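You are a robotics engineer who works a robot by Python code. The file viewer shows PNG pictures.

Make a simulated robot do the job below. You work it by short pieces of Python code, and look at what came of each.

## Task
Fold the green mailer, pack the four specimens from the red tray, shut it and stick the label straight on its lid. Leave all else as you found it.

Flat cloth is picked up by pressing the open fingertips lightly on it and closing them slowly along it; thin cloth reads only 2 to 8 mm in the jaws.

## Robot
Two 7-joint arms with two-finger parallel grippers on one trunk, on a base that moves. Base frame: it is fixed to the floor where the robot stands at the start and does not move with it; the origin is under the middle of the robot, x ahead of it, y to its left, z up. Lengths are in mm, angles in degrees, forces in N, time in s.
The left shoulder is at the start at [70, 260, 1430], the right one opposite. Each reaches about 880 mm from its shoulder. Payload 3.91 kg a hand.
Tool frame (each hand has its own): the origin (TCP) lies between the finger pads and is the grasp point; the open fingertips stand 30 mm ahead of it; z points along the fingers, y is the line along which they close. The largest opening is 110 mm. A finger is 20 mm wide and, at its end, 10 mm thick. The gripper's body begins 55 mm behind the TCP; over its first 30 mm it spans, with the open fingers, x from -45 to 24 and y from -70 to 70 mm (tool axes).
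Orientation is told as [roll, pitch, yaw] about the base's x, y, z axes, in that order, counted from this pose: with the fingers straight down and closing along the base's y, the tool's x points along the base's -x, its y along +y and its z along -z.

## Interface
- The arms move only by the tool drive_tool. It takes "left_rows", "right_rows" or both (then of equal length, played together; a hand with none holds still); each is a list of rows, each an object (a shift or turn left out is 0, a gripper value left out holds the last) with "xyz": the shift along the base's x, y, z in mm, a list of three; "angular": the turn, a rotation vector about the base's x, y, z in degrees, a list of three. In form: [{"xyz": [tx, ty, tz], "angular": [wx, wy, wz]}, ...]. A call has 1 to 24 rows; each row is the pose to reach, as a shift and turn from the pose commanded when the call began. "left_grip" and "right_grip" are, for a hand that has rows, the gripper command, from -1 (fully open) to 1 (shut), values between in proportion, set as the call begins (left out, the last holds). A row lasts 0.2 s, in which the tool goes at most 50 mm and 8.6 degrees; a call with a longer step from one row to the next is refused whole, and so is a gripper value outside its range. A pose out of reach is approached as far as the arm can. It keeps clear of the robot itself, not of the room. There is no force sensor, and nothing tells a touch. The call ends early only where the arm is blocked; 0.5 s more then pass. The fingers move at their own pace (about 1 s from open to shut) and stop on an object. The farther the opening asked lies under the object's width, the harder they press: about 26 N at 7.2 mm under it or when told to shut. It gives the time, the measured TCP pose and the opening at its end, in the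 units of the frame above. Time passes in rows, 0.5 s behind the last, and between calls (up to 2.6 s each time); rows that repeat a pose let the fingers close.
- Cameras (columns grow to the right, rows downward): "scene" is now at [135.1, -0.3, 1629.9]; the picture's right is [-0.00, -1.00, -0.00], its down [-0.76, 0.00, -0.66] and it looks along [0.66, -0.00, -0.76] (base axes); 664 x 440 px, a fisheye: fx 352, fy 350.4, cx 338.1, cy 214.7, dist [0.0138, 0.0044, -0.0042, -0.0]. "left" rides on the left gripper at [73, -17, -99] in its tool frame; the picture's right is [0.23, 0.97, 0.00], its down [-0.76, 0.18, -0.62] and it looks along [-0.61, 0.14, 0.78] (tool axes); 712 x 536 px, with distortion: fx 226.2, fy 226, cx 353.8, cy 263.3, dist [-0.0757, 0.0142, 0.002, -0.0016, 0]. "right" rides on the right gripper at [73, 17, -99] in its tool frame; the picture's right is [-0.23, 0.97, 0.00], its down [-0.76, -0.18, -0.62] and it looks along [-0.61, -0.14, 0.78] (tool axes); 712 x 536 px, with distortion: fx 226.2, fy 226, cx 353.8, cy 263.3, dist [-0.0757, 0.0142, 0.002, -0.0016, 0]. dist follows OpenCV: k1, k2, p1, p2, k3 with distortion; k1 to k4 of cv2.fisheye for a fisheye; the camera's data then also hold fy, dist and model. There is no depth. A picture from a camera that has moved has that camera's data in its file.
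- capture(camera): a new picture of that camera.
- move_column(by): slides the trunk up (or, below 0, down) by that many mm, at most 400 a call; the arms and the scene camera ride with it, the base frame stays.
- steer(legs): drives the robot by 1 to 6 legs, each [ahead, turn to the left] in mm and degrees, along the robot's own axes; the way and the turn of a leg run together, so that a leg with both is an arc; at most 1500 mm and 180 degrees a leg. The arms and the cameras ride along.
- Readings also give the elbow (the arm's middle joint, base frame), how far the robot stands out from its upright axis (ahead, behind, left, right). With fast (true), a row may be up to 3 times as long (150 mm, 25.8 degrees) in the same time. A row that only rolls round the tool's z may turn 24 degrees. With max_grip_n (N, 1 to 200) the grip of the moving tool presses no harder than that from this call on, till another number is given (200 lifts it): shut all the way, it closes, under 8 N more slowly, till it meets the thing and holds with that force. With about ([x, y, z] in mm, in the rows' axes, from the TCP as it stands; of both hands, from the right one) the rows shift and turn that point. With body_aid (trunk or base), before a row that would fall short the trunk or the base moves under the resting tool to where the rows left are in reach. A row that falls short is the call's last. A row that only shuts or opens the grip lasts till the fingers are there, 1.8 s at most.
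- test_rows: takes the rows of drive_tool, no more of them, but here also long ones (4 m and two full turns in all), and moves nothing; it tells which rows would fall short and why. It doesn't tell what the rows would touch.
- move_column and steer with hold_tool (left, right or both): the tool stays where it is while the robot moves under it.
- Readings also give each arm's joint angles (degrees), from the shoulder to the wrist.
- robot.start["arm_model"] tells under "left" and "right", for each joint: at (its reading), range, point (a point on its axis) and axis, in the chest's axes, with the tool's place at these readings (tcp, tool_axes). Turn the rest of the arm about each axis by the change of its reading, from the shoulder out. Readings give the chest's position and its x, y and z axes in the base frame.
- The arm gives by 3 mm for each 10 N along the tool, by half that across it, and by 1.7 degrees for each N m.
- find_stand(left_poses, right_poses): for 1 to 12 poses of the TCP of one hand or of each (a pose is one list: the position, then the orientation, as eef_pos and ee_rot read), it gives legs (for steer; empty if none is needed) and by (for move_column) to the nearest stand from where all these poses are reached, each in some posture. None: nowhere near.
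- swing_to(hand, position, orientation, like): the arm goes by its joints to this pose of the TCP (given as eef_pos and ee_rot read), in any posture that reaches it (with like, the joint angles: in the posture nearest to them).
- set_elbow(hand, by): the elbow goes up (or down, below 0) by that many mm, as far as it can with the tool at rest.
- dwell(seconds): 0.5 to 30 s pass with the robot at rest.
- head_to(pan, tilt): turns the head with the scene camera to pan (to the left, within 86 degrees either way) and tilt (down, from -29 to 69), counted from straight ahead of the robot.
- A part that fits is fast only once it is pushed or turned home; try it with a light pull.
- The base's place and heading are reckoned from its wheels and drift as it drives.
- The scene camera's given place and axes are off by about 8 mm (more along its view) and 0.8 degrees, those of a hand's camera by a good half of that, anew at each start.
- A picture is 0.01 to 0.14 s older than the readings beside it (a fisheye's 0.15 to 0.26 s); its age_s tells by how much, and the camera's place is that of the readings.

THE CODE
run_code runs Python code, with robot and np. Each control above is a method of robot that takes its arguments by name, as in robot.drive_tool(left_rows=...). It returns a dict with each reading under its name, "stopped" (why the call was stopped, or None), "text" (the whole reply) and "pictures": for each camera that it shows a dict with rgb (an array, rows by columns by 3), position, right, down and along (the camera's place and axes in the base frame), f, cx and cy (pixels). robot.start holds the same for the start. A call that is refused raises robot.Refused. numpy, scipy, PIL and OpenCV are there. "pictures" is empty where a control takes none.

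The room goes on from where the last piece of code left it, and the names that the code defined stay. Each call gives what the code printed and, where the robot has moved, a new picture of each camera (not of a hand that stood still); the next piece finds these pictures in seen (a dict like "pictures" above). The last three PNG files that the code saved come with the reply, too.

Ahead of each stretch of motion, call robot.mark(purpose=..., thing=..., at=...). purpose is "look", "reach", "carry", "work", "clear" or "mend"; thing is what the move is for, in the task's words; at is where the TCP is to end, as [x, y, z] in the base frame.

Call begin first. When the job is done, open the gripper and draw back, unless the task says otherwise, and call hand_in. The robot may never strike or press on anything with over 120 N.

Request:
begin()

```text
The code runs in /workdir/runs/start0.
time: 0.0
left_eef_pos: [541.3, 150.2, 972.6]
left_ee_rot: [0.1, -0.1, 0.0]
left_width: 109.8
left_joint angles: [23.0, -6.8, -7.7, 83.9, -10.2, -107.9, 19.5]
left_elbow: [245.3, 209.6, 1097.6]
right_eef_pos: [509.7, -346.9, 1077.1]
right_ee_rot: [0.0, 0.0, 0.0]
right_width: 110.0
right_joint angles: [98.2, 42.5, -123.5, 100.1, -61.5, 1.2, 146.2]
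right_elbow: [366.6, -495.6, 1454.7]
trunk travel left (down, up): [-940.0, 0.0]
robot x, y, heading: [-0.1, 1.3, -0.0]
stands out: [591.0, 284.0, 323.0, 579.0]
chest position: [-0.0, 0.4, 1429.8]
chest axes: [[1.0, 0.0, -0.0002], [0.0, 1.0, 0.0001], [0.0002, -0.0001, 1.0]]
head pan, tilt: [-0.1, 49.0]
at 0 s; pictures: scene, right, left
```

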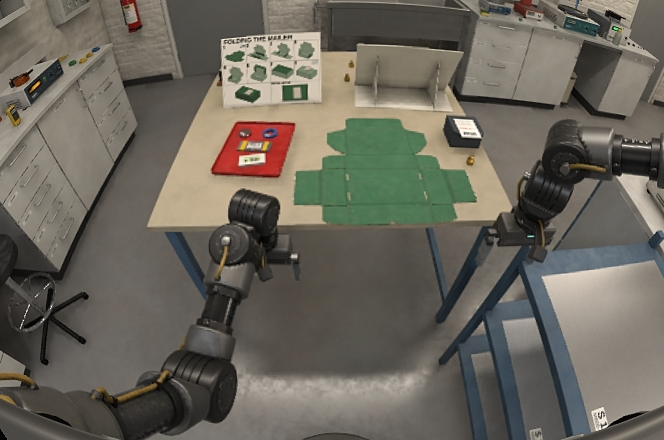

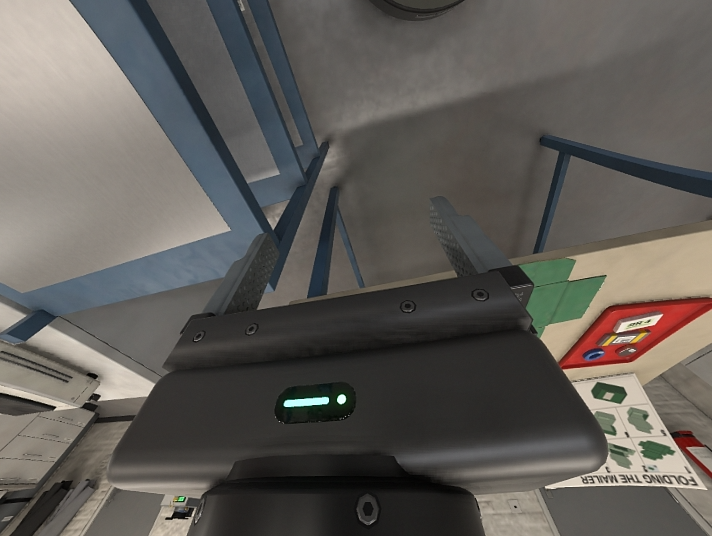

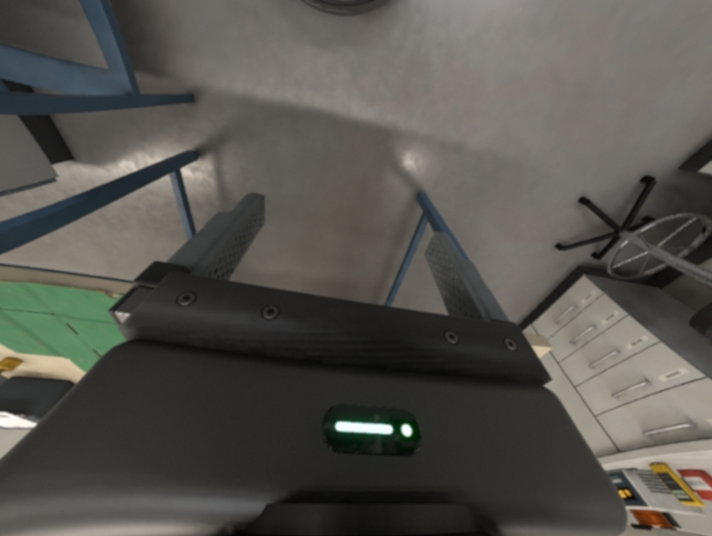

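```python
import cv2, json
from PIL import Image
s=robot.start
print(s.keys())
print({k:v for k,v in s['pictures']['scene'].items() if k!='rgb'})
print(s['arm_model'])
def save(name,rgb,box=None,z=1):
    im=Image.fromarray(np.asarray(rgb).astype(np.uint8))
    if box: im=im.crop(box)
    im=im.resize((int(im.width*z),int(im.height*z)),Image.LANCZOS)
    im.save(name)
rgb=s['pictures']['scene']['rgb']
save('a.png',rgb,(200,20,340,115),8)
save('b.png',rgb,(190,20,520,240),4)
```

```text
dict_keys(['stopped', 'text', 'time', 'left_eef_pos', 'left_ee_rot', 'left_width', 'left_joint angles', 'left_elbow', 'right_eef_pos', 'right_ee_rot', 'right_width', 'right_joint angles', 'right_elbow', 'trunk travel left (down, up)', 'robot x, y, heading', 'stands out', 'chest position', 'chest axes', 'head pan, tilt', 'pictures', 'arm_model'])
{'position': array([ 1.3510e+02, -3.0000e-01,  1.6299e+03]), 'right': array([-1.1e-03, -1.0e+00, -1.0e-04]), 'down': array([-0.755 ,  0.0009, -0.6557]), 'along': array([ 6.557e-01, -6.000e-04, -7.550e-01]), 'f': 352.0, 'cx': 338.1, 'cy': 214.7, 'fy': 350.4, 'dist': array([ 0.0138,  0.0044, -0.0042, -0.    ]), 'model': 'fisheye', 'age_s': 0.173}
{'left': {'at': [23.04, -6.8, -7.72, 83.92, -10.24, -107.93, 19.53], 'range': [[-66.0, 170.0], [-23.0, 147.0], [-147.0, 147.0], [2.0, 144.0], [-84.0, 84.0], [-115.0, 115.0], [-172.0, 172.0]], 'point': [[69.7, 188.0, 0.1], [69.7, 260.3, 0.0], [113.9, 246.9, -103.7], [245.0, 211.4, -333.2], [472.5, 174.5, -292.2], [542.0, 149.9, -268.3], [542.1, 149.8, -323.3]], 'axis': [[0.0, -1.0, 0.0001], [0.9201, 0.0001, 0.3916], [-0.3889, 0.1185, 0.9136], [-0.1695, -0.984, 0.0554], [-0.2908, 0.1037, 0.9512], [-0.3343, -0.9425, 0.0005], [-0.0007, 0.0008, 1.0]], 'slides': [False, False, False, False, False, False, False],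 'tcp': [542.2, 149.7, -458.3], 'tool_axes': [[-1.0, -0.0001, -0.0007], [-0.0001, 1.0, -0.0008], [0.0007, -0.0008, -1.0]]}, 'right': {'at': [98.21, 42.46, -123.5, 100.14, -61.51, 1.24, 146.22], 'range': [[-66.0, 170.0], [-23.0, 147.0], [-147.0, 147.0], [2.0, 144.0], [-84.0, 84.0], [-115.0, 115.0], [-172.0, 172.0]], 'point': [[69.7, -187.6, 0.1], [69.7, -260.0, 0.1], [152.6, -336.6, 12.1], [365.8, -496.3, 25.6], [507.0, -345.5, -84.4], [508.4, -346.4, -162.0], [508.4, -346.5, -217.0]], 'axis': [[0.0, -1.0, 0.0001], [0.1429, -0.0001, -0.9897], [0.7302, -0.6751, 0.1055], [0.2496, 0.4073, 0.8785], [0.8307, -0.5563, 0.0219], [0.5564, 0.8309, -0.0004], [0.0, -0.0005, -1.0]], 'slides': [False, False, False, False, False, False, False], 'tcp': [508.4, -346.5, -352.0], 'tool_axes': [[-1.0, 0.0005, 0.0], [0.0005, 1.0, -0.0005], [0.0, -0.0005, -1.0]]}}
at 0 s; pictures: a.png, b.png
```

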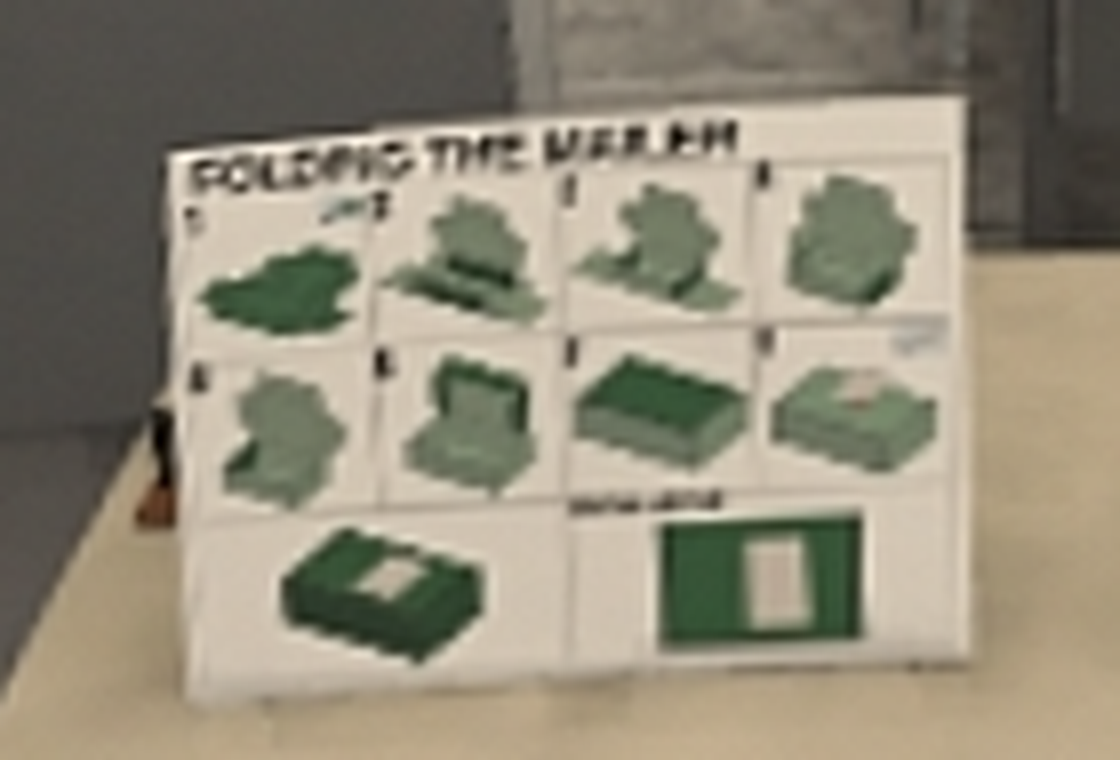

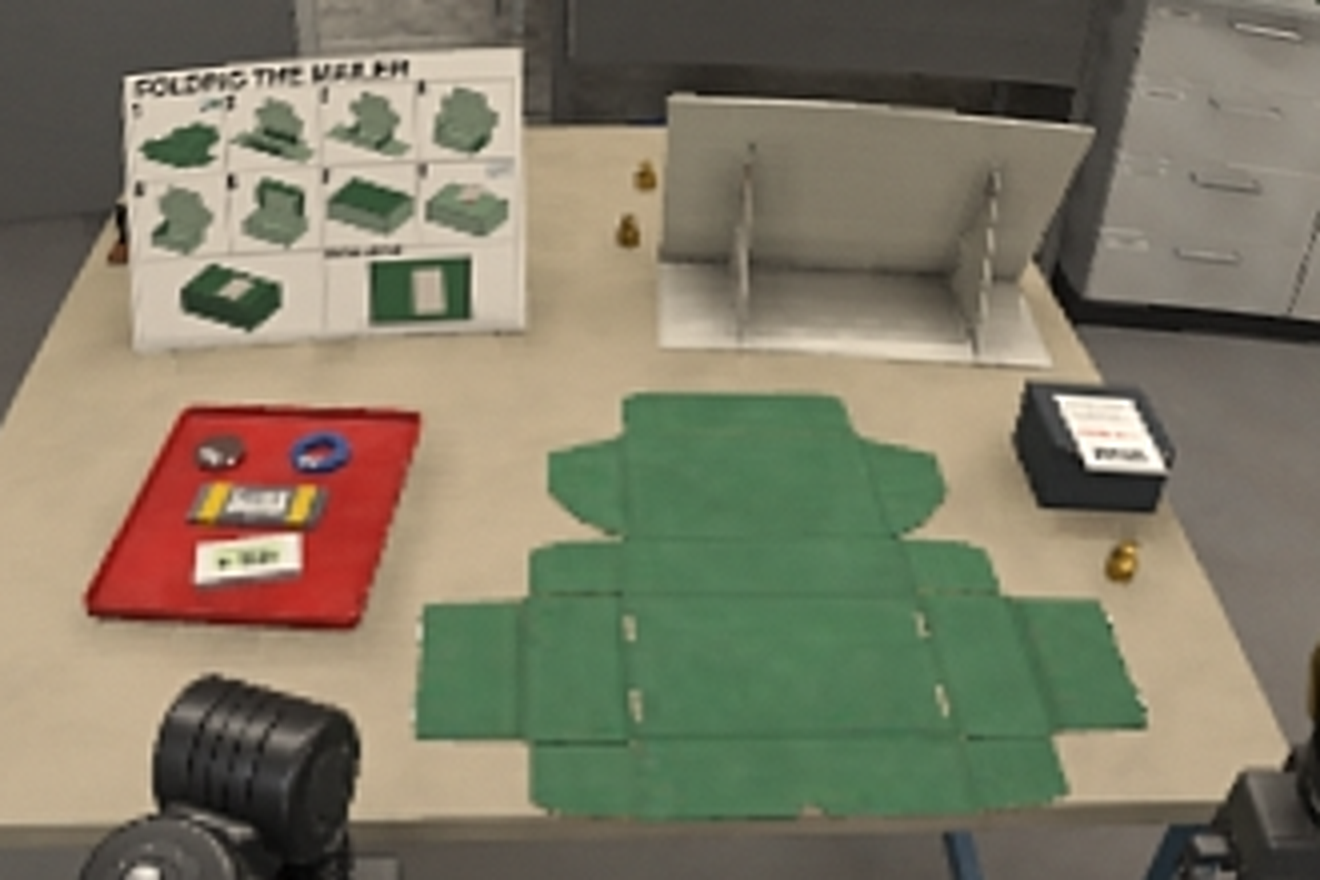

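```python
from scipy.spatial.transform import Rotation as Rot
from scipy.optimize import least_squares
np.set_printoptions(precision=1,suppress=True,linewidth=150)
def KD(c):
    K=np.array([[c['f'],0,c['cx']],[0,c.get('fy',c['f']),c['cy']],[0,0,1.]])
    return K,np.array(c['dist'],float)
def Rc(c):
    R=np.array([c['right'],c['down'],c['along']],float)
    u,_,vt=np.linalg.svd(R); return u@vt
def ray(c,uv):
    uv=np.array(uv,float).reshape(-1,1,2);K,D=KD(c)
    if c['model']=='fisheye': n=cv2.fisheye.undistortPoints(uv,K,D[:4].reshape(4,1)).reshape(-1,2)
    else: n=cv2.undistortPointsIter(uv,K,D,None,None,(cv2.TERM_CRITERIA_COUNT|cv2.TERM_CRITERIA_EPS,100,1e-9)).reshape(-1,2)
    d=np.c_[n,np.ones(len(n))]@Rc(c)
    return d/np.linalg.norm(d,axis=1)[:,None]
def onz(c,uv,z):
    d=ray(c,uv);p=np.array(c['position'],float)
    return p+d*((z-p[2])/d[:,2])[:,None]
def onplane(c,uv,p0,n):
    d=ray(c,uv);p=np.array(c['position'],float);n=np.array(n,float)
    return p+d*(((np.array(p0)-p)@n)/(d@n))[:,None]
def proj(c,P):
    P=np.array(P,float).reshape(-1,3);X=(P-np.array(c['position']))@Rc(c).T;K,D=KD(c)
    if c['model']=='fisheye':
        r=np.hypot(X[:,0],X[:,1]);th=np.arctan2(r,X[:,2]);td=th*(1+D[0]*th**2+D[1]*th**4+D[2]*th**6+D[3]*th**8)
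        return np.c_[K[0,0]*td*X[:,0]/np.maximum(r,1e-9)+K[0,2],K[1,1]*td*X[:,1]/np.maximum(r,1e-9)+K[1,2]]
    uv=cv2.projectPoints(X,np.zeros(3),np.zeros(3),K,D)[0].reshape(-1,2)
    uv[X[:,2]<1]=-1e4
    return uv
def tri(obs):
    A=np.zeros((3,3));b=np.zeros(3)
    for c,uv in obs:
        d=ray(c,uv)[0];M=np.eye(3)-np.outer(d,d);A+=M;b+=M@np.array(c['position'])
    P=np.linalg.solve(A,b)
    return P,[np.round(proj(c,P)[0]-uv,1) for c,uv in obs]
from PIL import ImageDraw
def zoom(name,c,box,z,step=10,pts=None):
    im=Image.fromarray(np.asarray(c['rgb']).astype(np.uint8)).crop(box)
    im=im.resize((int(im.width*z),int(im.height*z)),Image.BICUBIC)
    d=ImageDraw.Draw(im)
    for u in range((box[0]//step+1)*step,box[2],step):
        x=(u-box[0]+.5)*z; d.line([(x,0),(x,8)],fill=(255,255,0)); d.text((x+2,8),str(u),fill=(255,255,0))
    for v in range((box[1]//step+1)*step,box[3],step):
        y=(v-box[1]+.5)*z; d.line([(0,y),(8,y)],fill=(255,255,0)); d.text((10,y-5),str(v),fill=(255,255,0))
    if pts is not None:
        for u,v in pts:
            x=(u-box[0]+.5)*z;y=(v-box[1]+.5)*z; d.ellipse([x-2,y-2,x+2,y+2],fill=(255,0,255))
    im.save(name)
P0=s['pictures']
print({k:v for k,v in P0['right'].items() if k!='rgb'})
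zoom('a.png',P0['right'],(500,220,712,500),4,20)
zoom('b.png',P0['left'],(0,250,160,440),5,20)
zoom('c.png',P0['scene'],(280,105,500,235),6,10)
```

```text
{'position': array([ 436. , -328.4, 1176.9]), 'right': array([0.2, 1. , 0. ]), 'down': array([ 0.8, -0.2,  0.6]), 'along': array([ 0.6, -0.1, -0.8]), 'f': 226.2, 'cx': 353.8, 'cy': 263.3, 'fy': 226.0, 'dist': array([-0.1,  0. ,  0. , -0. ,  0. ]), 'model': 'radial', 'age_s': 0.027}
at 0 s; pictures: a.png, b.png, c.png
```

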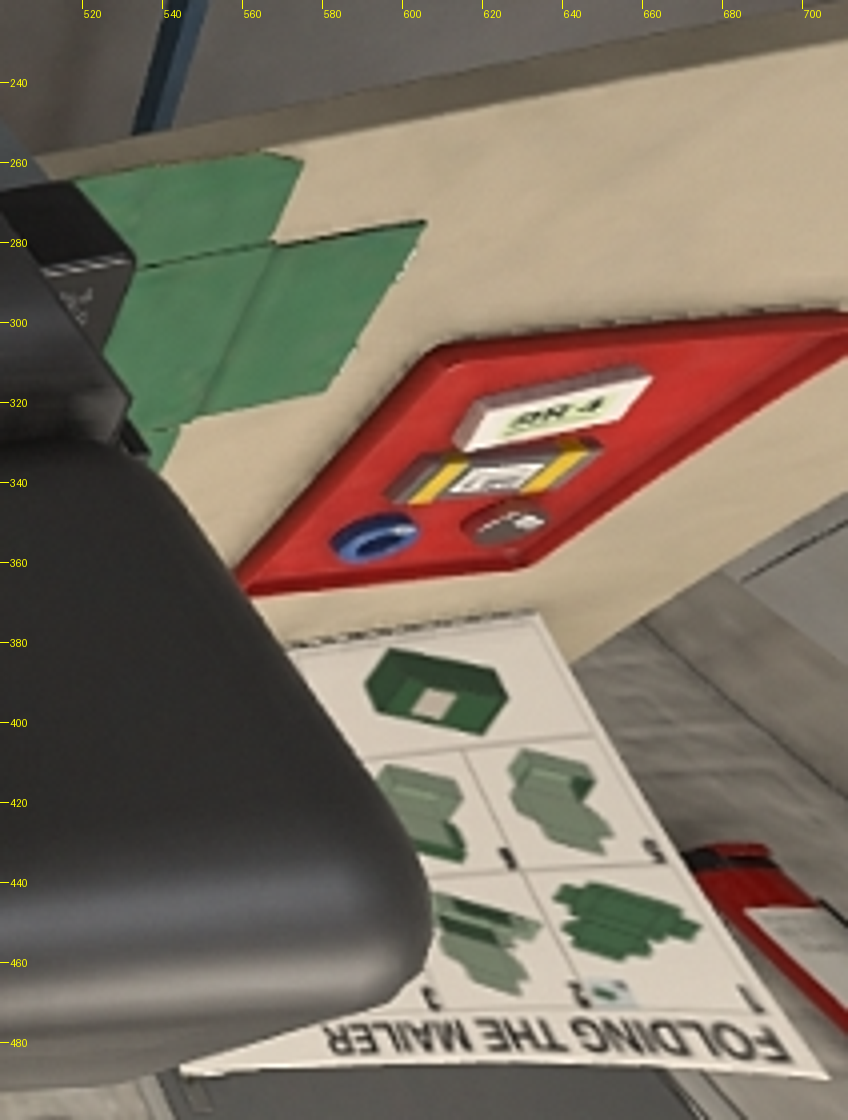

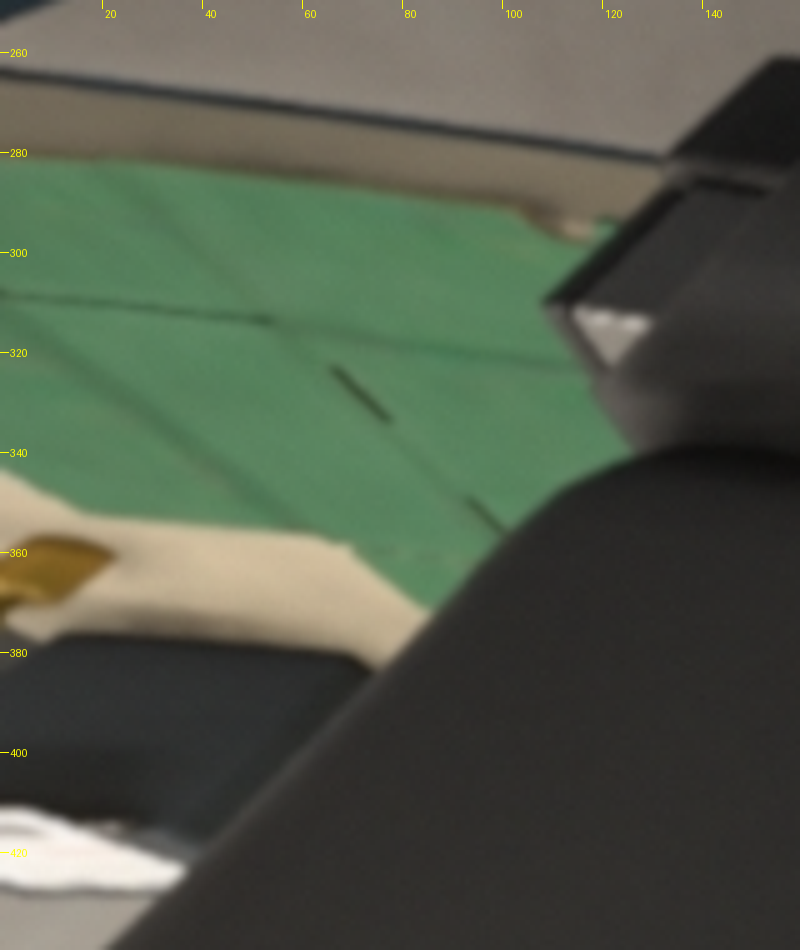

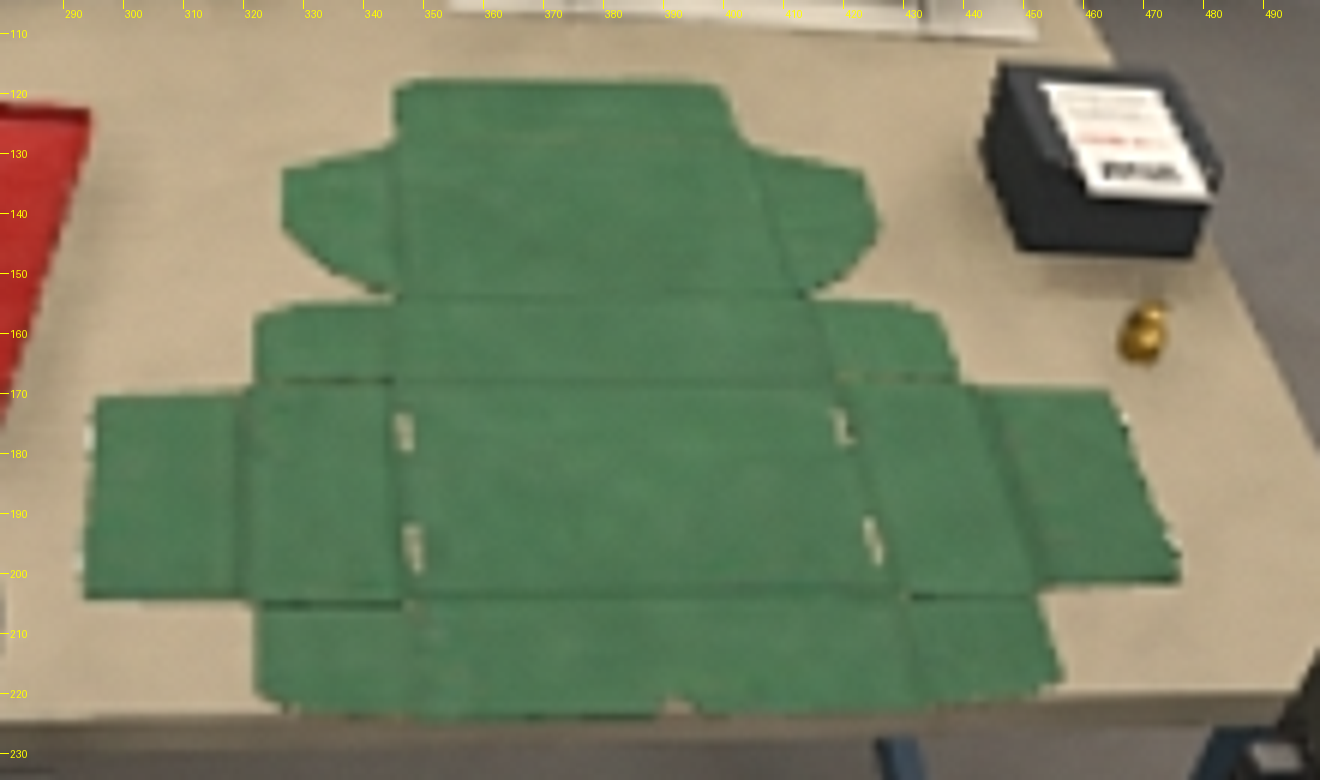

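```python
S,Rr,Ll=P0['scene'],P0['right'],P0['left']
for nm,o in dict(
 Lwing_near=[(S,(293.3,204.2)),(Rr,(605.8,274.8))],
 Lwing_far=[(S,(295.5,170.5)),(Rr,(581,316.5))],
 Lear=[(S,(322,219.5)),(Rr,(575,259.5))],
 Lear2=[(S,(322,204.8)),(Rr,(567.5,280))],
 Rfrontcorner=[(S,(430.5,203.7)),(Ll,(54,314))],
 slot=[(S,(425.8,198.5)),(Ll,(66,323))],
 slotb=[(S,(424,190.5)),(Ll,(77.5,334))],
 notch=[(S,(392,221)),(Ll,(114,297))],
 rwingfar=[(S,(464,169.5)),(Ll,(16,352))],
 ring=[(S,(270.3,132.5)),(Rr,(593,354))],
 ).items(): print(nm,*tri(o))
```

```text
Lwing_near [853.9 136.2 843.9] [array([-0.3,  1.6]), array([0.1, 2.3])]
Lwing_far [1007.5  143.4  842.3] [array([-0.6,  1.9]), array([-0.1,  2.6])]
Lear [791.6  46.8 844.1] [array([-0.3,  1.9]), array([0.1, 2.8])]
Lear2 [847.2  48.6 846.9] [array([-0.4,  1.9]), array([0. , 2.7])]
Rfrontcorner [ 846.9 -282.7  860.2] [array([0.1, 0.2]), array([0.1, 0.4])]
slot [ 864.3 -270.4  864. ] [array([0.2, 0.4]), array([0.3, 0.8])]
slotb [ 899.6 -271.1  863. ] [array([0.3, 0.5]), array([0.4, 0.9])]
notch [ 773.5 -155.8  863.4] [array([0.4, 0.8]), array([0.5, 1.7])]
rwingfar [1005.5 -433.9  861.8] [array([0.3, 0.5]), array([0.4, 1. ])]
ring [1220.2  259.2  849.9] [array([-0.7,  1.7]), array([-0.2,  2.3])]
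at 0 s; pictures: none, as the robot has not moved
```

```python
def ortho(name,c,z,xr,yr,res=0.8,grid=50,rgb=None,pts=None,lines=None):
    xs=np.arange(xr[1],xr[0],-res);ys=np.arange(yr[1],yr[0],-res)
    X,Y=np.meshgrid(xs,ys,indexing='ij')
    uv=proj(c,np.c_[X.ravel(),Y.ravel(),np.full(X.size,z)]).reshape(*X.shape,2).astype(np.float32)
    img=cv2.remap(np.asarray(c['rgb'] if rgb is None else rgb).astype(np.uint8),uv[...,0],uv[...,1],cv2.INTER_CUBIC)
    im=Image.fromarray(img);d=ImageDraw.Draw(im,'RGBA')
    for x in range(int(np.ceil(xr[0]/grid))*grid,int(xr[1]),grid):
        r=(xr[1]-x)/res; d.line([(0,r),(im.width,r)],fill=(255,255,255,50)); d.text((2,r),str(x),fill=(255,255,0))
    for y in range(int(np.ceil(yr[0]/grid))*grid,int(yr[1]),grid):
        r=(yr[1]-y)/res; d.line([(r,0),(r,im.height)],fill=(255,255,255,50)); d.text((r+2,2),str(y),fill=(255,255,0))
    f=lambda p:((yr[1]-p[1])/res,(xr[1]-p[0])/res)
    if pts is not None:
        for p in pts:
            a,b=f(p); d.ellipse([a-2,b-2,a+2,b+2],fill=(255,0,255))
    if lines is not None:
        for l in lines: d.line([f(p) for p in l],fill=(255,0,255,200))
    if name: im.save(name)
    return im
ortho('a.png',S,852,(700,1550),(-650,550),0.9)
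```

```text
at 0 s; pictures: a.png
```

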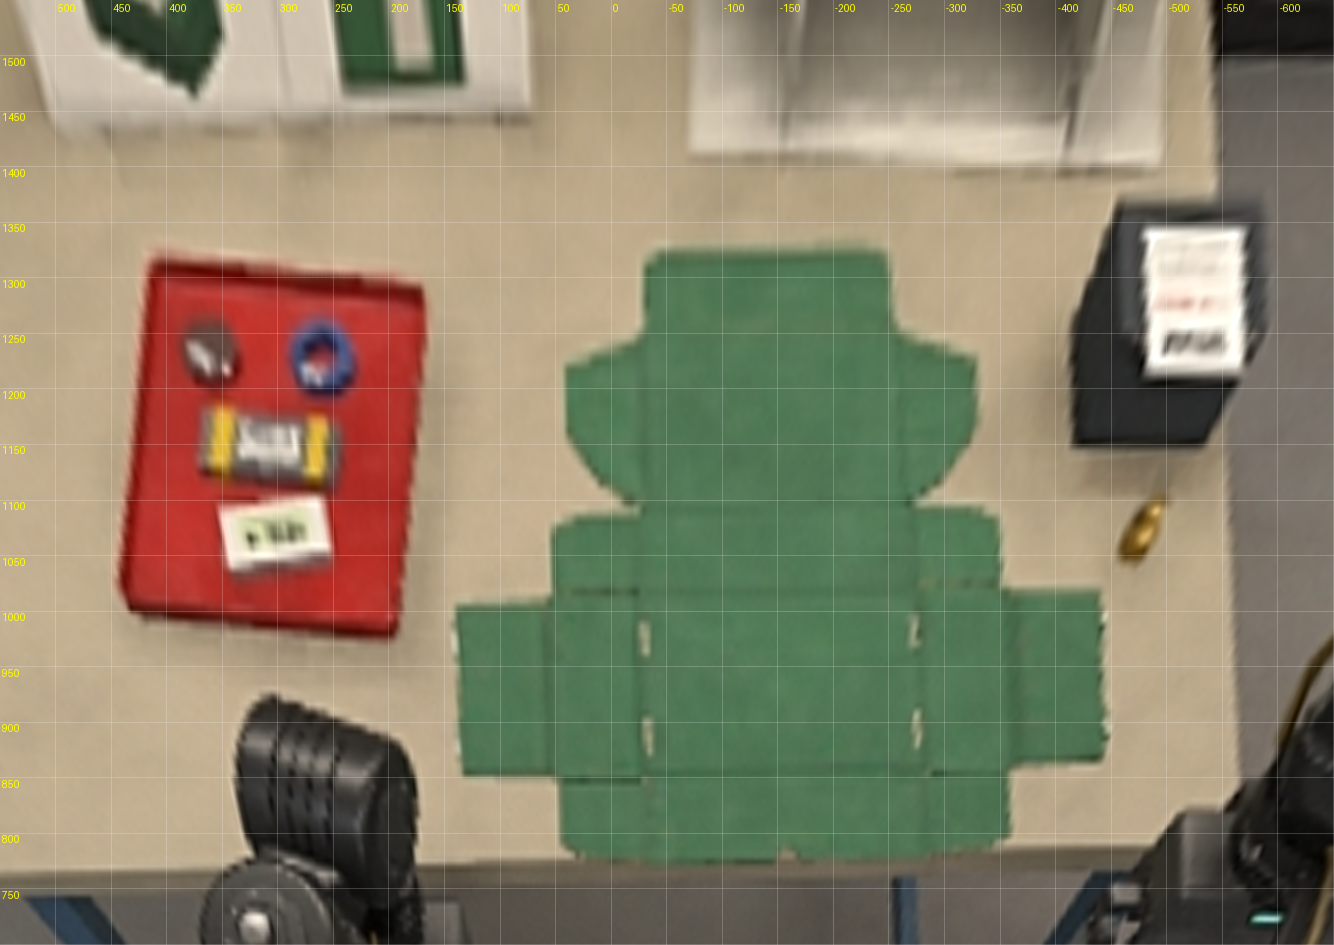

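```python
zoom('a.png',S,(400,190,664,440),4,20)
zoom('b.png',Rr,(0,0,712,330),1.8,20)
print(onz(S,[(442,363),(440,321),(215,320)],0))
print(onz(Rr,[(326,141),(335,188),(545,138)],0))
print(onz(Ll,[(193,98),(197,153),(421,194)],0))
print(tri([(S,(522,262)),(Rr,(268,233))]))
print(onz(S,[(148,227),(510,219),(222,55),(430,52)],852))
```

```text
[[ 605.7 -497.9    0. ]
 [ 831.3 -518.7    0. ]
 [ 830.7  632.3    0. ]]
[[ 597.3 -500.1    0. ]
 [ 828.4 -521.6    0. ]
 [ 797.5  544.8    0. ]]
[[ 620.2 -494.5    0. ]
 [ 838.8 -511.5    0. ]
 [ 799.6  546.9    0. ]]
(array([ 491.6, -386.6, 1066. ]), [array([2.2, 0.8]), array([8.9, 1.9])])
[[ 760.2  593.9  852. ]
 [ 792.1 -539.8  852. ]
 [2051.7  675.4  852. ]
 [2065.  -535.1  852. ]]
at 0 s; pictures: a.png, b.png
```

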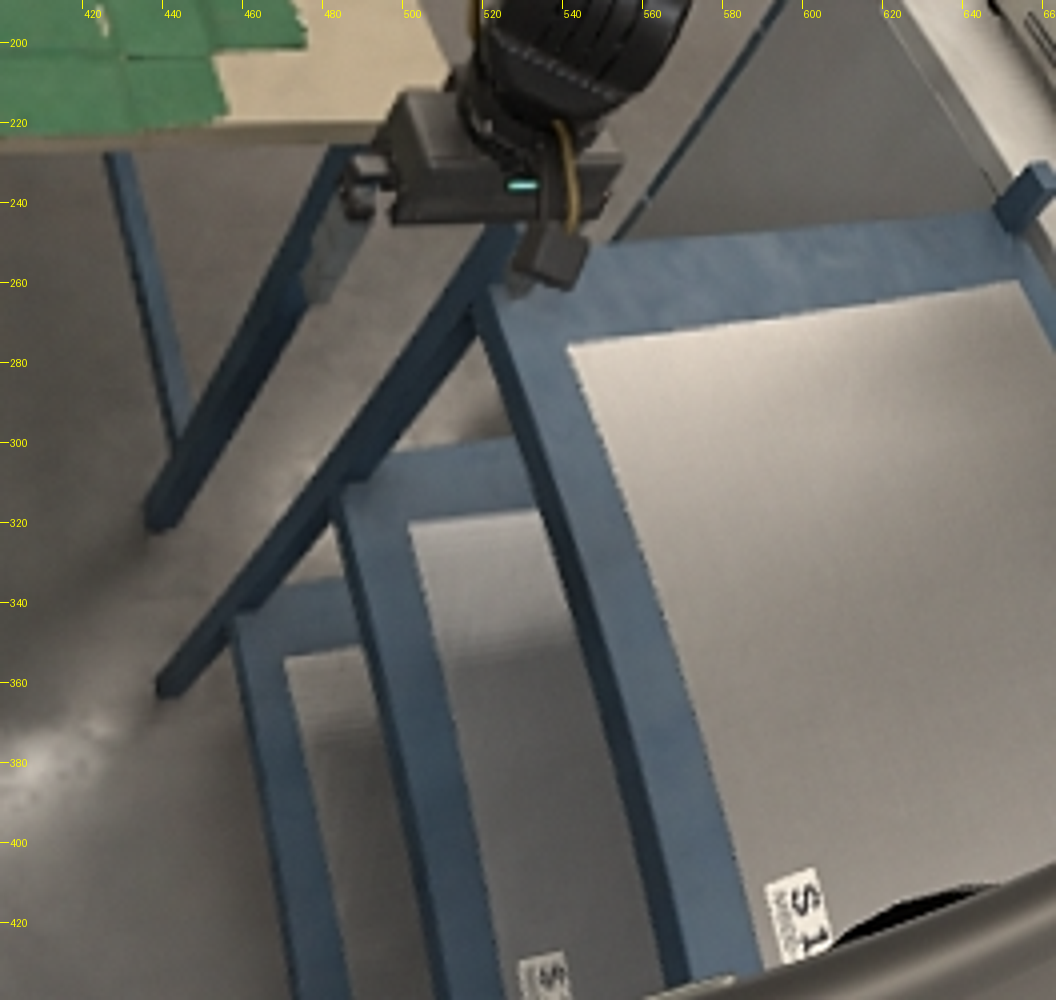

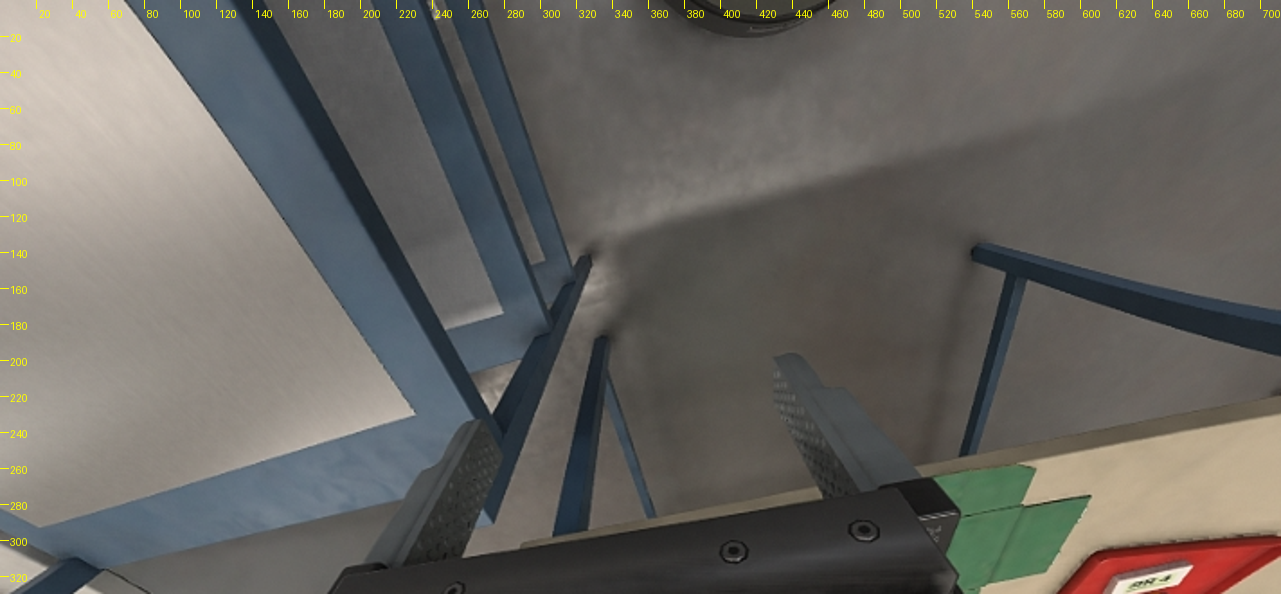

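```python
AM=s['arm_model']
R0=np.diag([-1.,1,-1])
def rpy2R(r): return Rot.from_euler('xyz',r,degrees=True).as_matrix()@R0
def R2rpy(R): return Rot.from_matrix(R@R0).as_euler('xyz',degrees=True)
def rv(ax,deg):
    ax=np.array(ax,float);return Rot.from_rotvec(ax/np.linalg.norm(ax)*np.radians(deg)).as_matrix()
def _rod(a,t):
    K=np.array([[0,-a[2],a[1]],[a[2],0,-a[0]],[-a[1],a[0],0]]);return np.eye(3)+np.sin(t)*K+(1-np.cos(t))*K@K
_A={h:dict(at=np.array(m['at']),rg=np.array(m['range']),pt=np.array(m['point']),ax=np.array(m['axis'])/np.linalg.norm(m['axis'],axis=1)[:,None],tcp=np.array(m['tcp']),R=np.array(m['tool_axes']).T) for h,m in AM.items()}
def fk(h,q,full=False):
    m=_A[h];R=np.eye(3);t=np.zeros(3);pts=[];axs=[]
    for i in range(7):
        pts.append(R@m['pt'][i]+t);axs.append(R@m['ax'][i])
        Ri=_rod(m['ax'][i],np.radians(q[i]-m['at'][i]));t=t+R@(m['pt'][i]-Ri@m['pt'][i]);R=R@Ri
    if full: return R@m['tcp']+t,R@m['R'],np.array(pts),np.array(axs)
    return R@m['tcp']+t,R@m['R']
def ik(h,p,R,q0,chest,it=80,center=0.15):
    m=_A[h];q=np.array(q0,float);p=np.array(p,float)-chest;mid=m['rg'].mean(1);hw=(m['rg'][:,1]-m['rg'][:,0])/2
    for k in range(it):
        pp,RR,pts,axs=fk(h,q,True)
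        e=np.r_[(p-pp)/200,Rot.from_matrix(R@RR.T).as_rotvec()]
        J=np.vstack([np.cross(axs,pp-pts).T/200,axs.T])
        Ji=J.T@np.linalg.inv(J@J.T+1e-3*np.eye(6))
        g=-((q-mid)/hw)**5*center*(k<it-10)
        dq=Ji@e+(np.eye(7)-np.linalg.pinv(J)@J)@g
        dq*=min(1,0.3/max(np.abs(dq).max(),1e-9))
        q=np.clip(q+np.degrees(dq),m['rg'][:,0],m['rg'][:,1])
    pp,RR,pts,axs=fk(h,q,True)
    return q,np.linalg.norm(p-pp),np.degrees(np.linalg.norm(Rot.from_matrix(R@RR.T).as_rotvec())),np.minimum(q-m['rg'][:,0],m['rg'][:,1]-q).min(),pts[3]+chest
for h in ('left','right'):
    p,R,pts,axs=fk(h,_A[h]['at'],True);print(np.linalg.norm(pts[3]-pts[1]),np.linalg.norm(pts[5]-pts[3]),np.linalg.norm(p-pts[5]))
qL=[60,40,-80,95,-30,-50,60];qR=s['right_joint angles']
for ch in [(450,-110,1430),(480,-110,1330),(500,-110,1250)]:
    print(ch)
    for h,p,r in [('left',(935,-120,885),(0,0,0)),('left',(935,150,885),(0,0,0)),('left',(935,-30,960),(0,0,0)),('left',(1100,30,885),(0,0,0)),('left',(1060,300,885),(0,0,0)),('right',(935,-450,885),(0,0,0)),('right',(935,-280,960),(0,0,0)),('right',(790,-200,880),(0,-45,0)),('right',(1100,-330,885),(0,0,0))]:
        q,ep,er,mg,el=ik(h,p,rpy2R(r),qL if h=='left' else qR,np.array(ch,float));print('  ',h,p,r,q.round(0),round(ep),round(er),round(mg),el.round(0))
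```

```text
379.662402668476 310.1665036718182 190.00021052619917
379.6882273655585 279.28216914081713 190.00002631578766
(450, -110, 1430)
   left (935, -120, 885) (0, 0, 0) [ 35.  -9. -35.  51. -69. -76. 103.] 0 0 14 [ 755.   71. 1143.]
   left (935, 150, 885) (0, 0, 0) [ 54.  31. -85.  78. -68. -26. 130.] 0 0 16 [ 797.  321. 1235.]
   left (935, -30, 960) (0, 0, 0) [ 69.  10. -98.  81. -75. -19. 160.] 0 0 9 [ 871.  185. 1289.]
   left (1100, 30, 885) (0, 0, 0) [ 53.  -9.  -7.  11.  -0. -65.  12.] 0 0 9 [ 837.   85. 1233.]
   left (1060, 300, 885) (0, 0, 0) [ 45.  19.  -4.  27. -45. -67.  32.] 0 0 25 [ 795.  271. 1199.]
   right (935, -450, 885) (0, 0, 0) [ 55.  40. -86.  77. -64. -21. 121.] 0 0 20 [ 774. -588. 1252.]
   right (935, -280, 960) (0, 0, 0) [ 70.  23. -99.  89. -73. -18. 155.] 0 0 11 [ 856. -488. 1299.]
   right (790, -200, 880) (0, -45, 0) [  53.    9. -136.  105.  -10.  -93.  146.] 0 0 11 [ 809. -407. 1187.]
   right (1100, -330, 885) (0, 0, 0) [  66.   -4. -147.   15.  -31.   45.  151.] 52 11 0 [ 854. -326. 1255.]
(480, -110, 1330)
   left (935, -120, 885) (0, 0, 0) [ 71.  -2. -99.  79. -78. -17. 171.] 0 0 1 [ 905.  105. 1203.]
   left (935, 150, 885) (0, 0, 0) [  73.   37. -102.  103.  -71.  -18.  154.] 0 0 13 [ 854.  354. 1231.]
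   left (935, -30, 960) (0, 0, 0) [ 80.  12. -97. 101. -83. -12. 172.] 0 6 0 [ 919.  200. 1259.]
   left (1100, 30, 885) (0, 0, 0) [ 69.   5. -80.  38. -78. -19. 119.] 0 0 6 [ 907.  151. 1202.]
   left (1060, 300, 885) (0, 0, 0) [ 73.  38. -96.  60. -69.  -3. 112.] 0 0 15 [ 851.  362. 1236.]
   right (935, -450, 885) (0, 0, 0) [  72.   48. -100.  101.  -69.  -16.  141.] 0 0 15 [ 812. -629. 1238.]
   right (935, -280, 960) (0, 0, 0) [  85.   25. -106.  109.  -74.  -10.  172.] 0 2 0 [ 904. -501. 1293.]
   right (790, -200, 880) (0, -45, 0) [  38.   21. -104.  125.  -35. -110.  137.] 0 0 5 [ 769. -477. 1039.]
   right (1100, -330, 885) (0, 0, 0) [ 74.  15. -96.  50. -72.  -5. 125.] 0 0 12 [ 908. -441. 1226.]
(500, -110, 1250)
   left (935, -120, 885) (0, 0, 0) [ 78.  -1. -94.  93. -84. -13. 172.] 15 12 0 [ 939.  112. 1169.]
   left (935, 150, 885) (0, 0, 0) [  88.   39. -110.  117.  -71.  -11.  167.] 0 0 5 [ 883.  364. 1230.]
   left (935, -30, 960) (0, 0, 0) [ 90.  13. -95. 112. -84.  -2. 172.] 7 18 0 [ 946.  203. 1246.]
   left (1100, 30, 885) (0, 0, 0) [  86.   11. -104.   66.  -75.    2.  146.] 0 0 9 [ 945.  195. 1213.]
   left (1060, 300, 885) (0, 0, 0) [  87.   45. -106.   78.  -72.    1.  124.] 0 0 12 [ 859.  395. 1225.]
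   right (935, -450, 885) (0, 0, 0) [  87.   51. -109.  115.  -72.  -10.  153.] 0 0 12 [ 831. -644. 1229.]
   right (935, -280, 960) (0, 0, 0) [  96.   26. -104.  121.  -77.   -1.  172.] 0 12 0 [ 922. -508. 1280.]
   right (790, -200, 880) (0, -45, 0) [  24.   21.  -84.  140.  -36. -115.  115.] 25 7 0 [ 722. -476.  919.]
   right (1100, -330, 885) (0, 0, 0) [  86.   21. -105.   71.  -73.    2.  141.] 0 0 11 [ 932. -479. 1219.]
at 0 s; pictures: none, as the robot has not moved
```

```python
print(onplane(Rr,[(270,289),(266,236)],(605,0,0),(1,0,0)), onplane(Rr,[(270,289),(266,236)],(0,-497,0),(0,1,0)))
print(onplane(S,[(519,264),(483,310),(458,343),(655,233),(650,243)],(600,0,0),(1,0,0)))
print(onplane(S,[(519,264),(590,438),(566,438)],(0,-490,0),(0,1,0)))
import inspect
print([m for m in dir(robot) if not m.startswith('_')])
```

```text
[[ 605.  -474.3  979.5]
 [ 605.  -528.3  834.6]] [[ 631.3 -497.   948.7]
 [ 578.5 -497.   888.2]]
[[ 600.  -489.7  889.8]
 [ 600.  -481.1  609.9]
 [ 600.  -486.6  297.3]
 [ 600.  -958.2 1008.6]
 [ 600.  -980.1  957.1]]
[[ 600.3 -490.   889.3]
 [ 115.3 -490.   986.8]
 [ 129.7 -490.   900.2]]
['Refused', 'start']
at 0 s; pictures: none, as the robot has not moved
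```

```python
LOG=[('start',P0)]
robot.mark(purpose='reach',thing='green mailer',at=[965,90,972])
r=robot.steer(legs=[[218,-18],[218,19.4]])
print(r['text'])
```

```text
time: 3.6
left_eef_pos: [958.4, 97.0, 971.2]
left_ee_rot: [0.0, 0.1, 1.3]
left_width: 109.8
left_joint angles: [23.0, -6.8, -7.8, 83.9, -10.2, -108.0, 19.5]
left_elbow: [660.4, 149.3, 1097.7]
right_eef_pos: [933.4, -399.4, 1077.2]
right_ee_rot: [0.0, 0.0, 1.2]
right_width: 110.0
right_joint angles: [98.1, 42.4, -123.4, 100.1, -61.6, 1.2, 146.2]
right_elbow: [796.9, -551.9, 1455.9]
trunk travel left (down, up): [-940.0, 0.0]
robot x, y, heading: [418.5, -65.1, 1.0]
stands out: [590.0, 284.0, 323.0, 579.0]
chest position: [418.3, -65.4, 1430.1]
chest axes: [[0.9998, 0.0215, 0.0008], [-0.0215, 0.9998, -0.0001], [-0.0008, 0.0001, 1.0]]
head pan, tilt: [-0.1, 49.0]
at 4 s; pictures: scene, right, left
```

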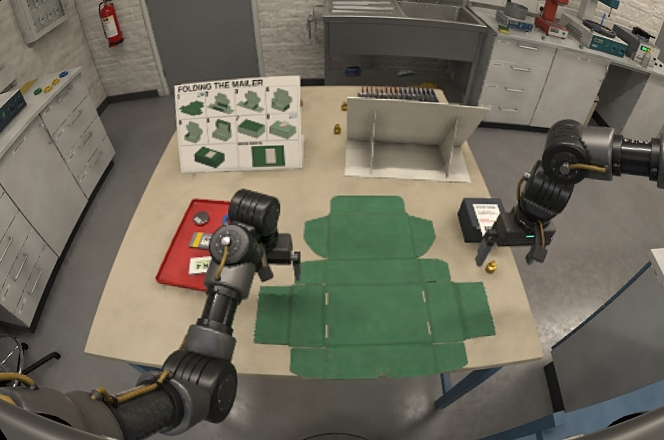

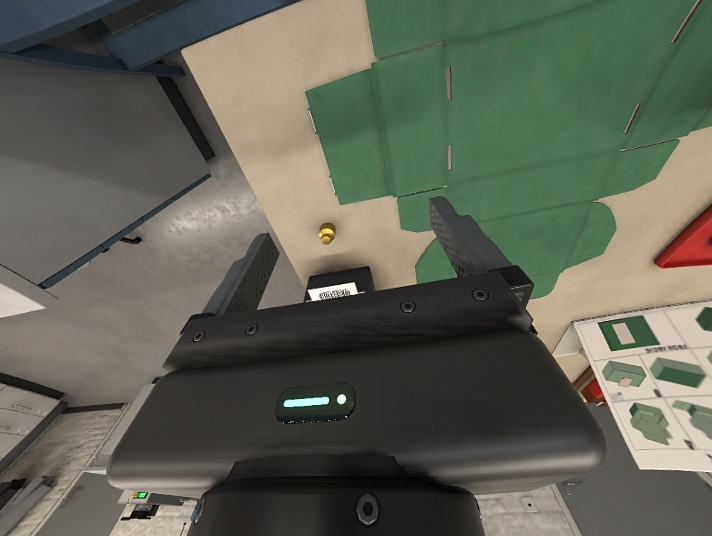

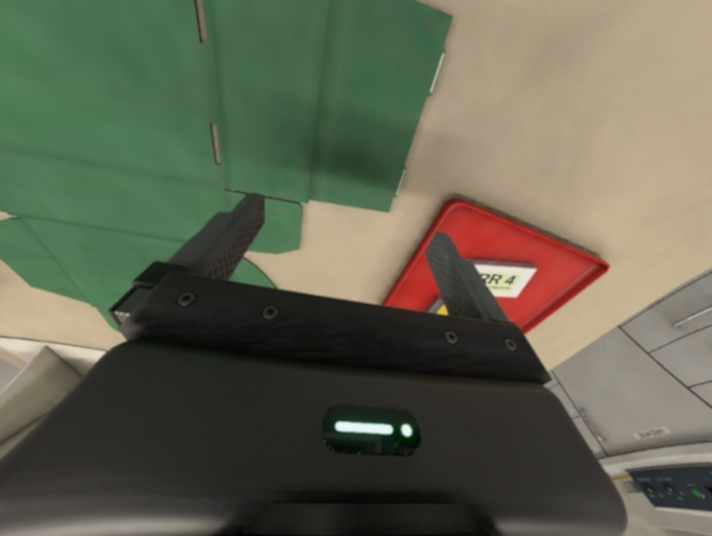

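```python
def grab(cam,n=4):
    cs=[robot.capture(camera=cam)['pictures'][cam] for i in range(n)]
    c=dict(cs[-1]);c['rgb']=np.mean([np.asarray(k['rgb'],float) for k in cs],0).round().astype(np.uint8);return c
P1={k:grab(k,6) for k in ('scene','left','right')}
ST1=r
LOG.append(('s1',P1))
save('a.png',P1['scene']['rgb'],(168,70,312,178),8)
zoom('b.png',P1['scene'],(245,185,515,390),5,10)
im=Image.fromarray(P1['right']['rgb']).crop((560,295,712,480)).rotate(180);im.resize((im.width*6,im.height*6),Image.LANCZOS).save('c.png')
```

```text
at 4 s; pictures: a.png, b.png, c.png
```

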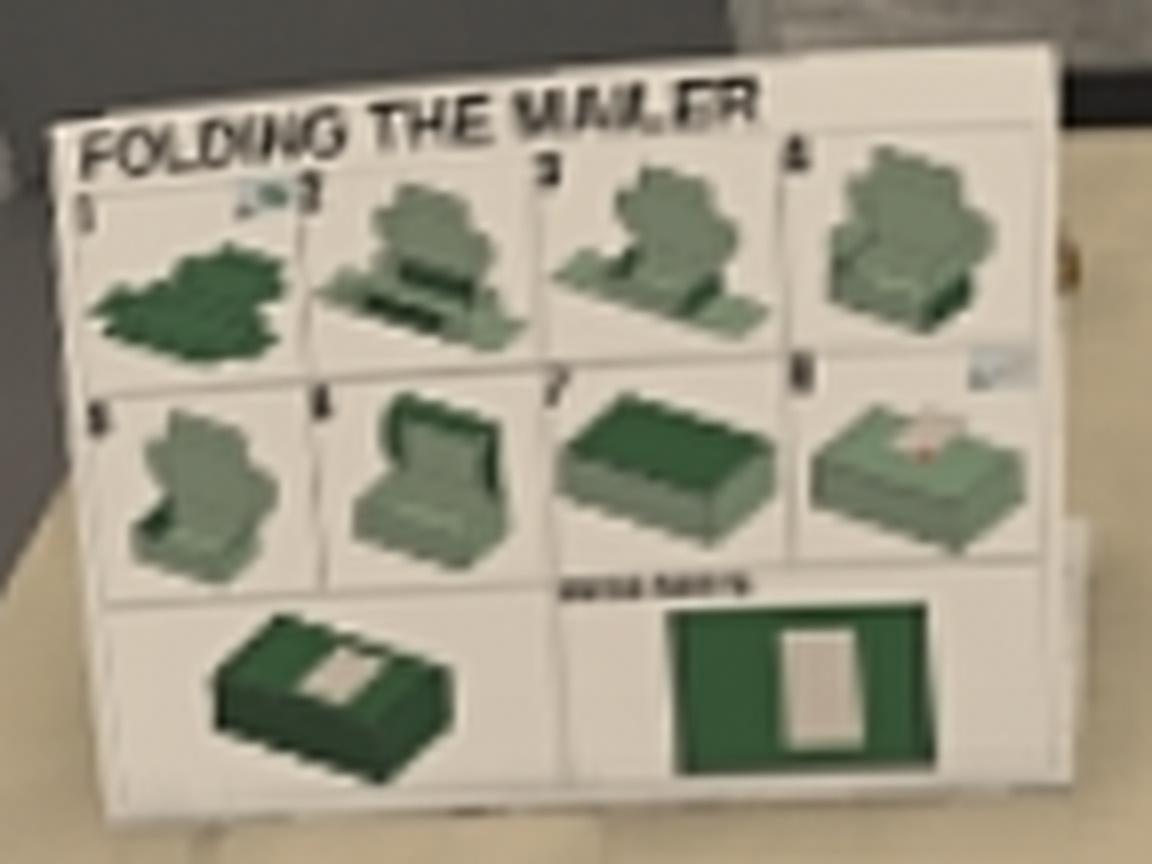

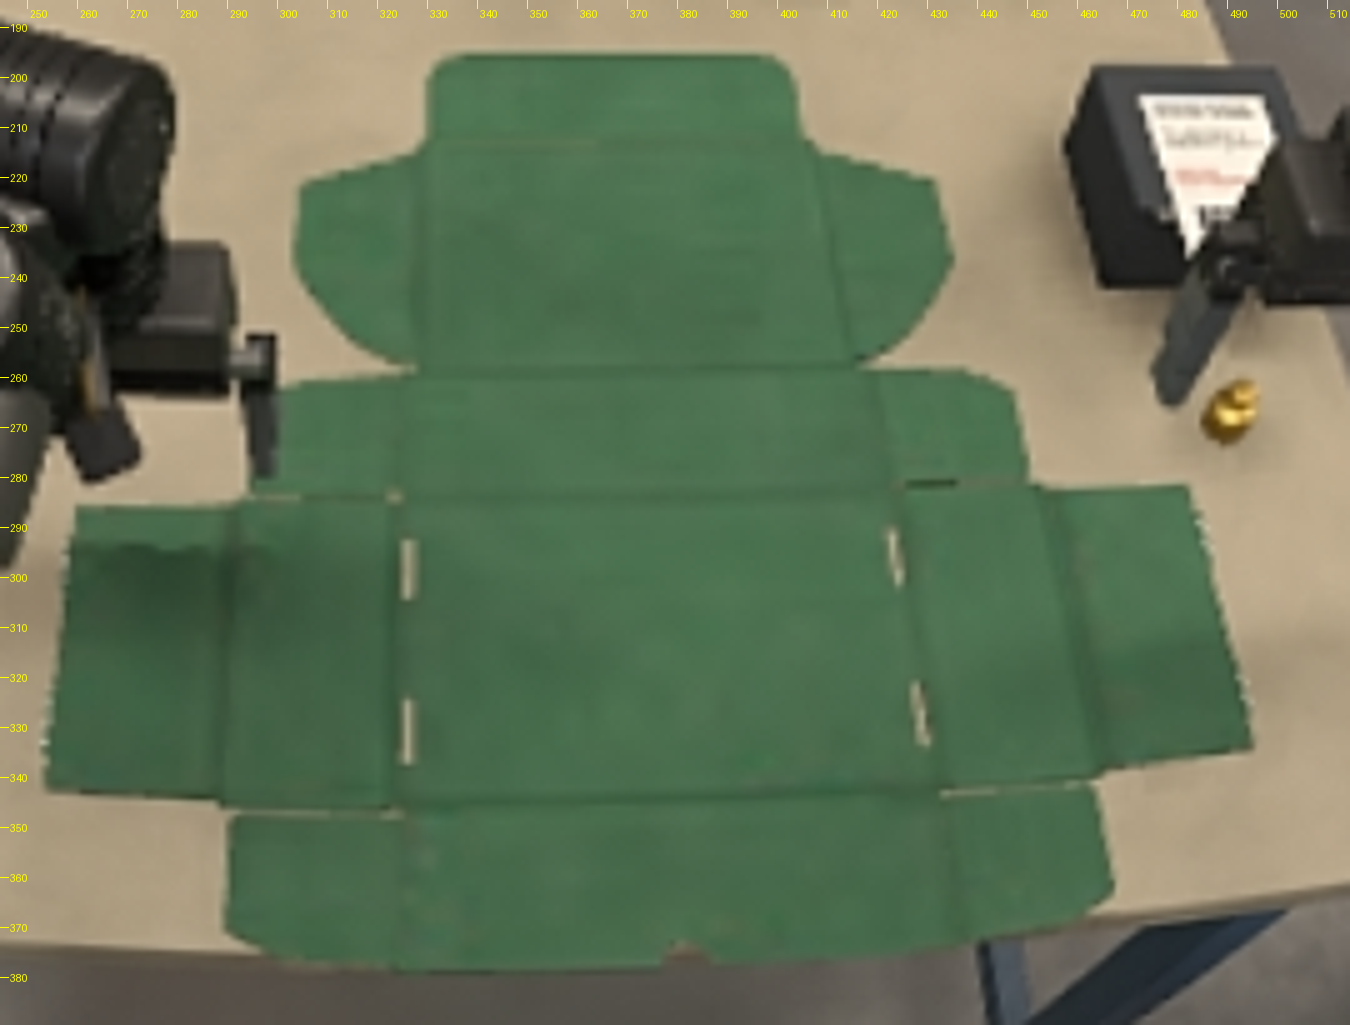

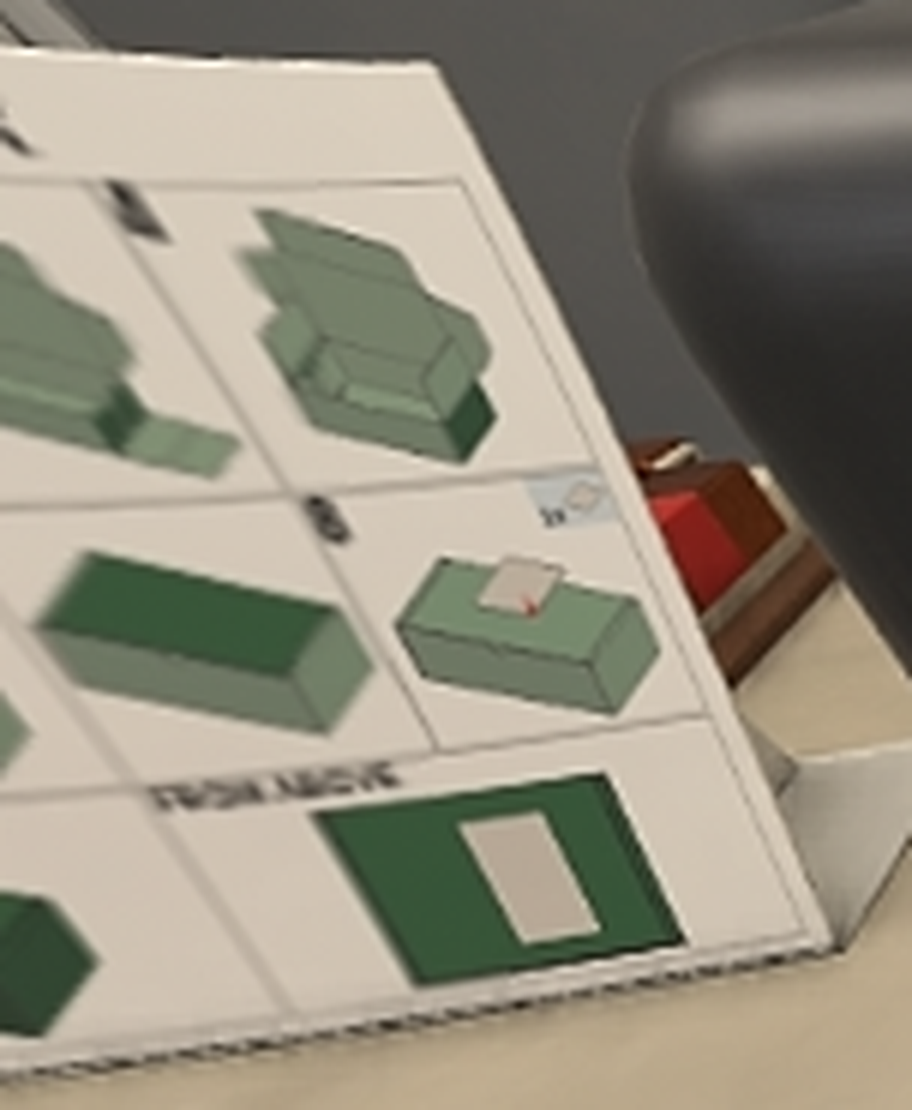

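```python
zoom('a.png',P1['right'],(290,0,500,290),4.5,10)
zoom('b.png',P1['right'],(500,0,712,310),4.2,10)
zoom('c.png',P1['left'],(170,0,470,290),4.2,10)
```

```text
at 4 s; pictures: a.png, b.png, c.png
```

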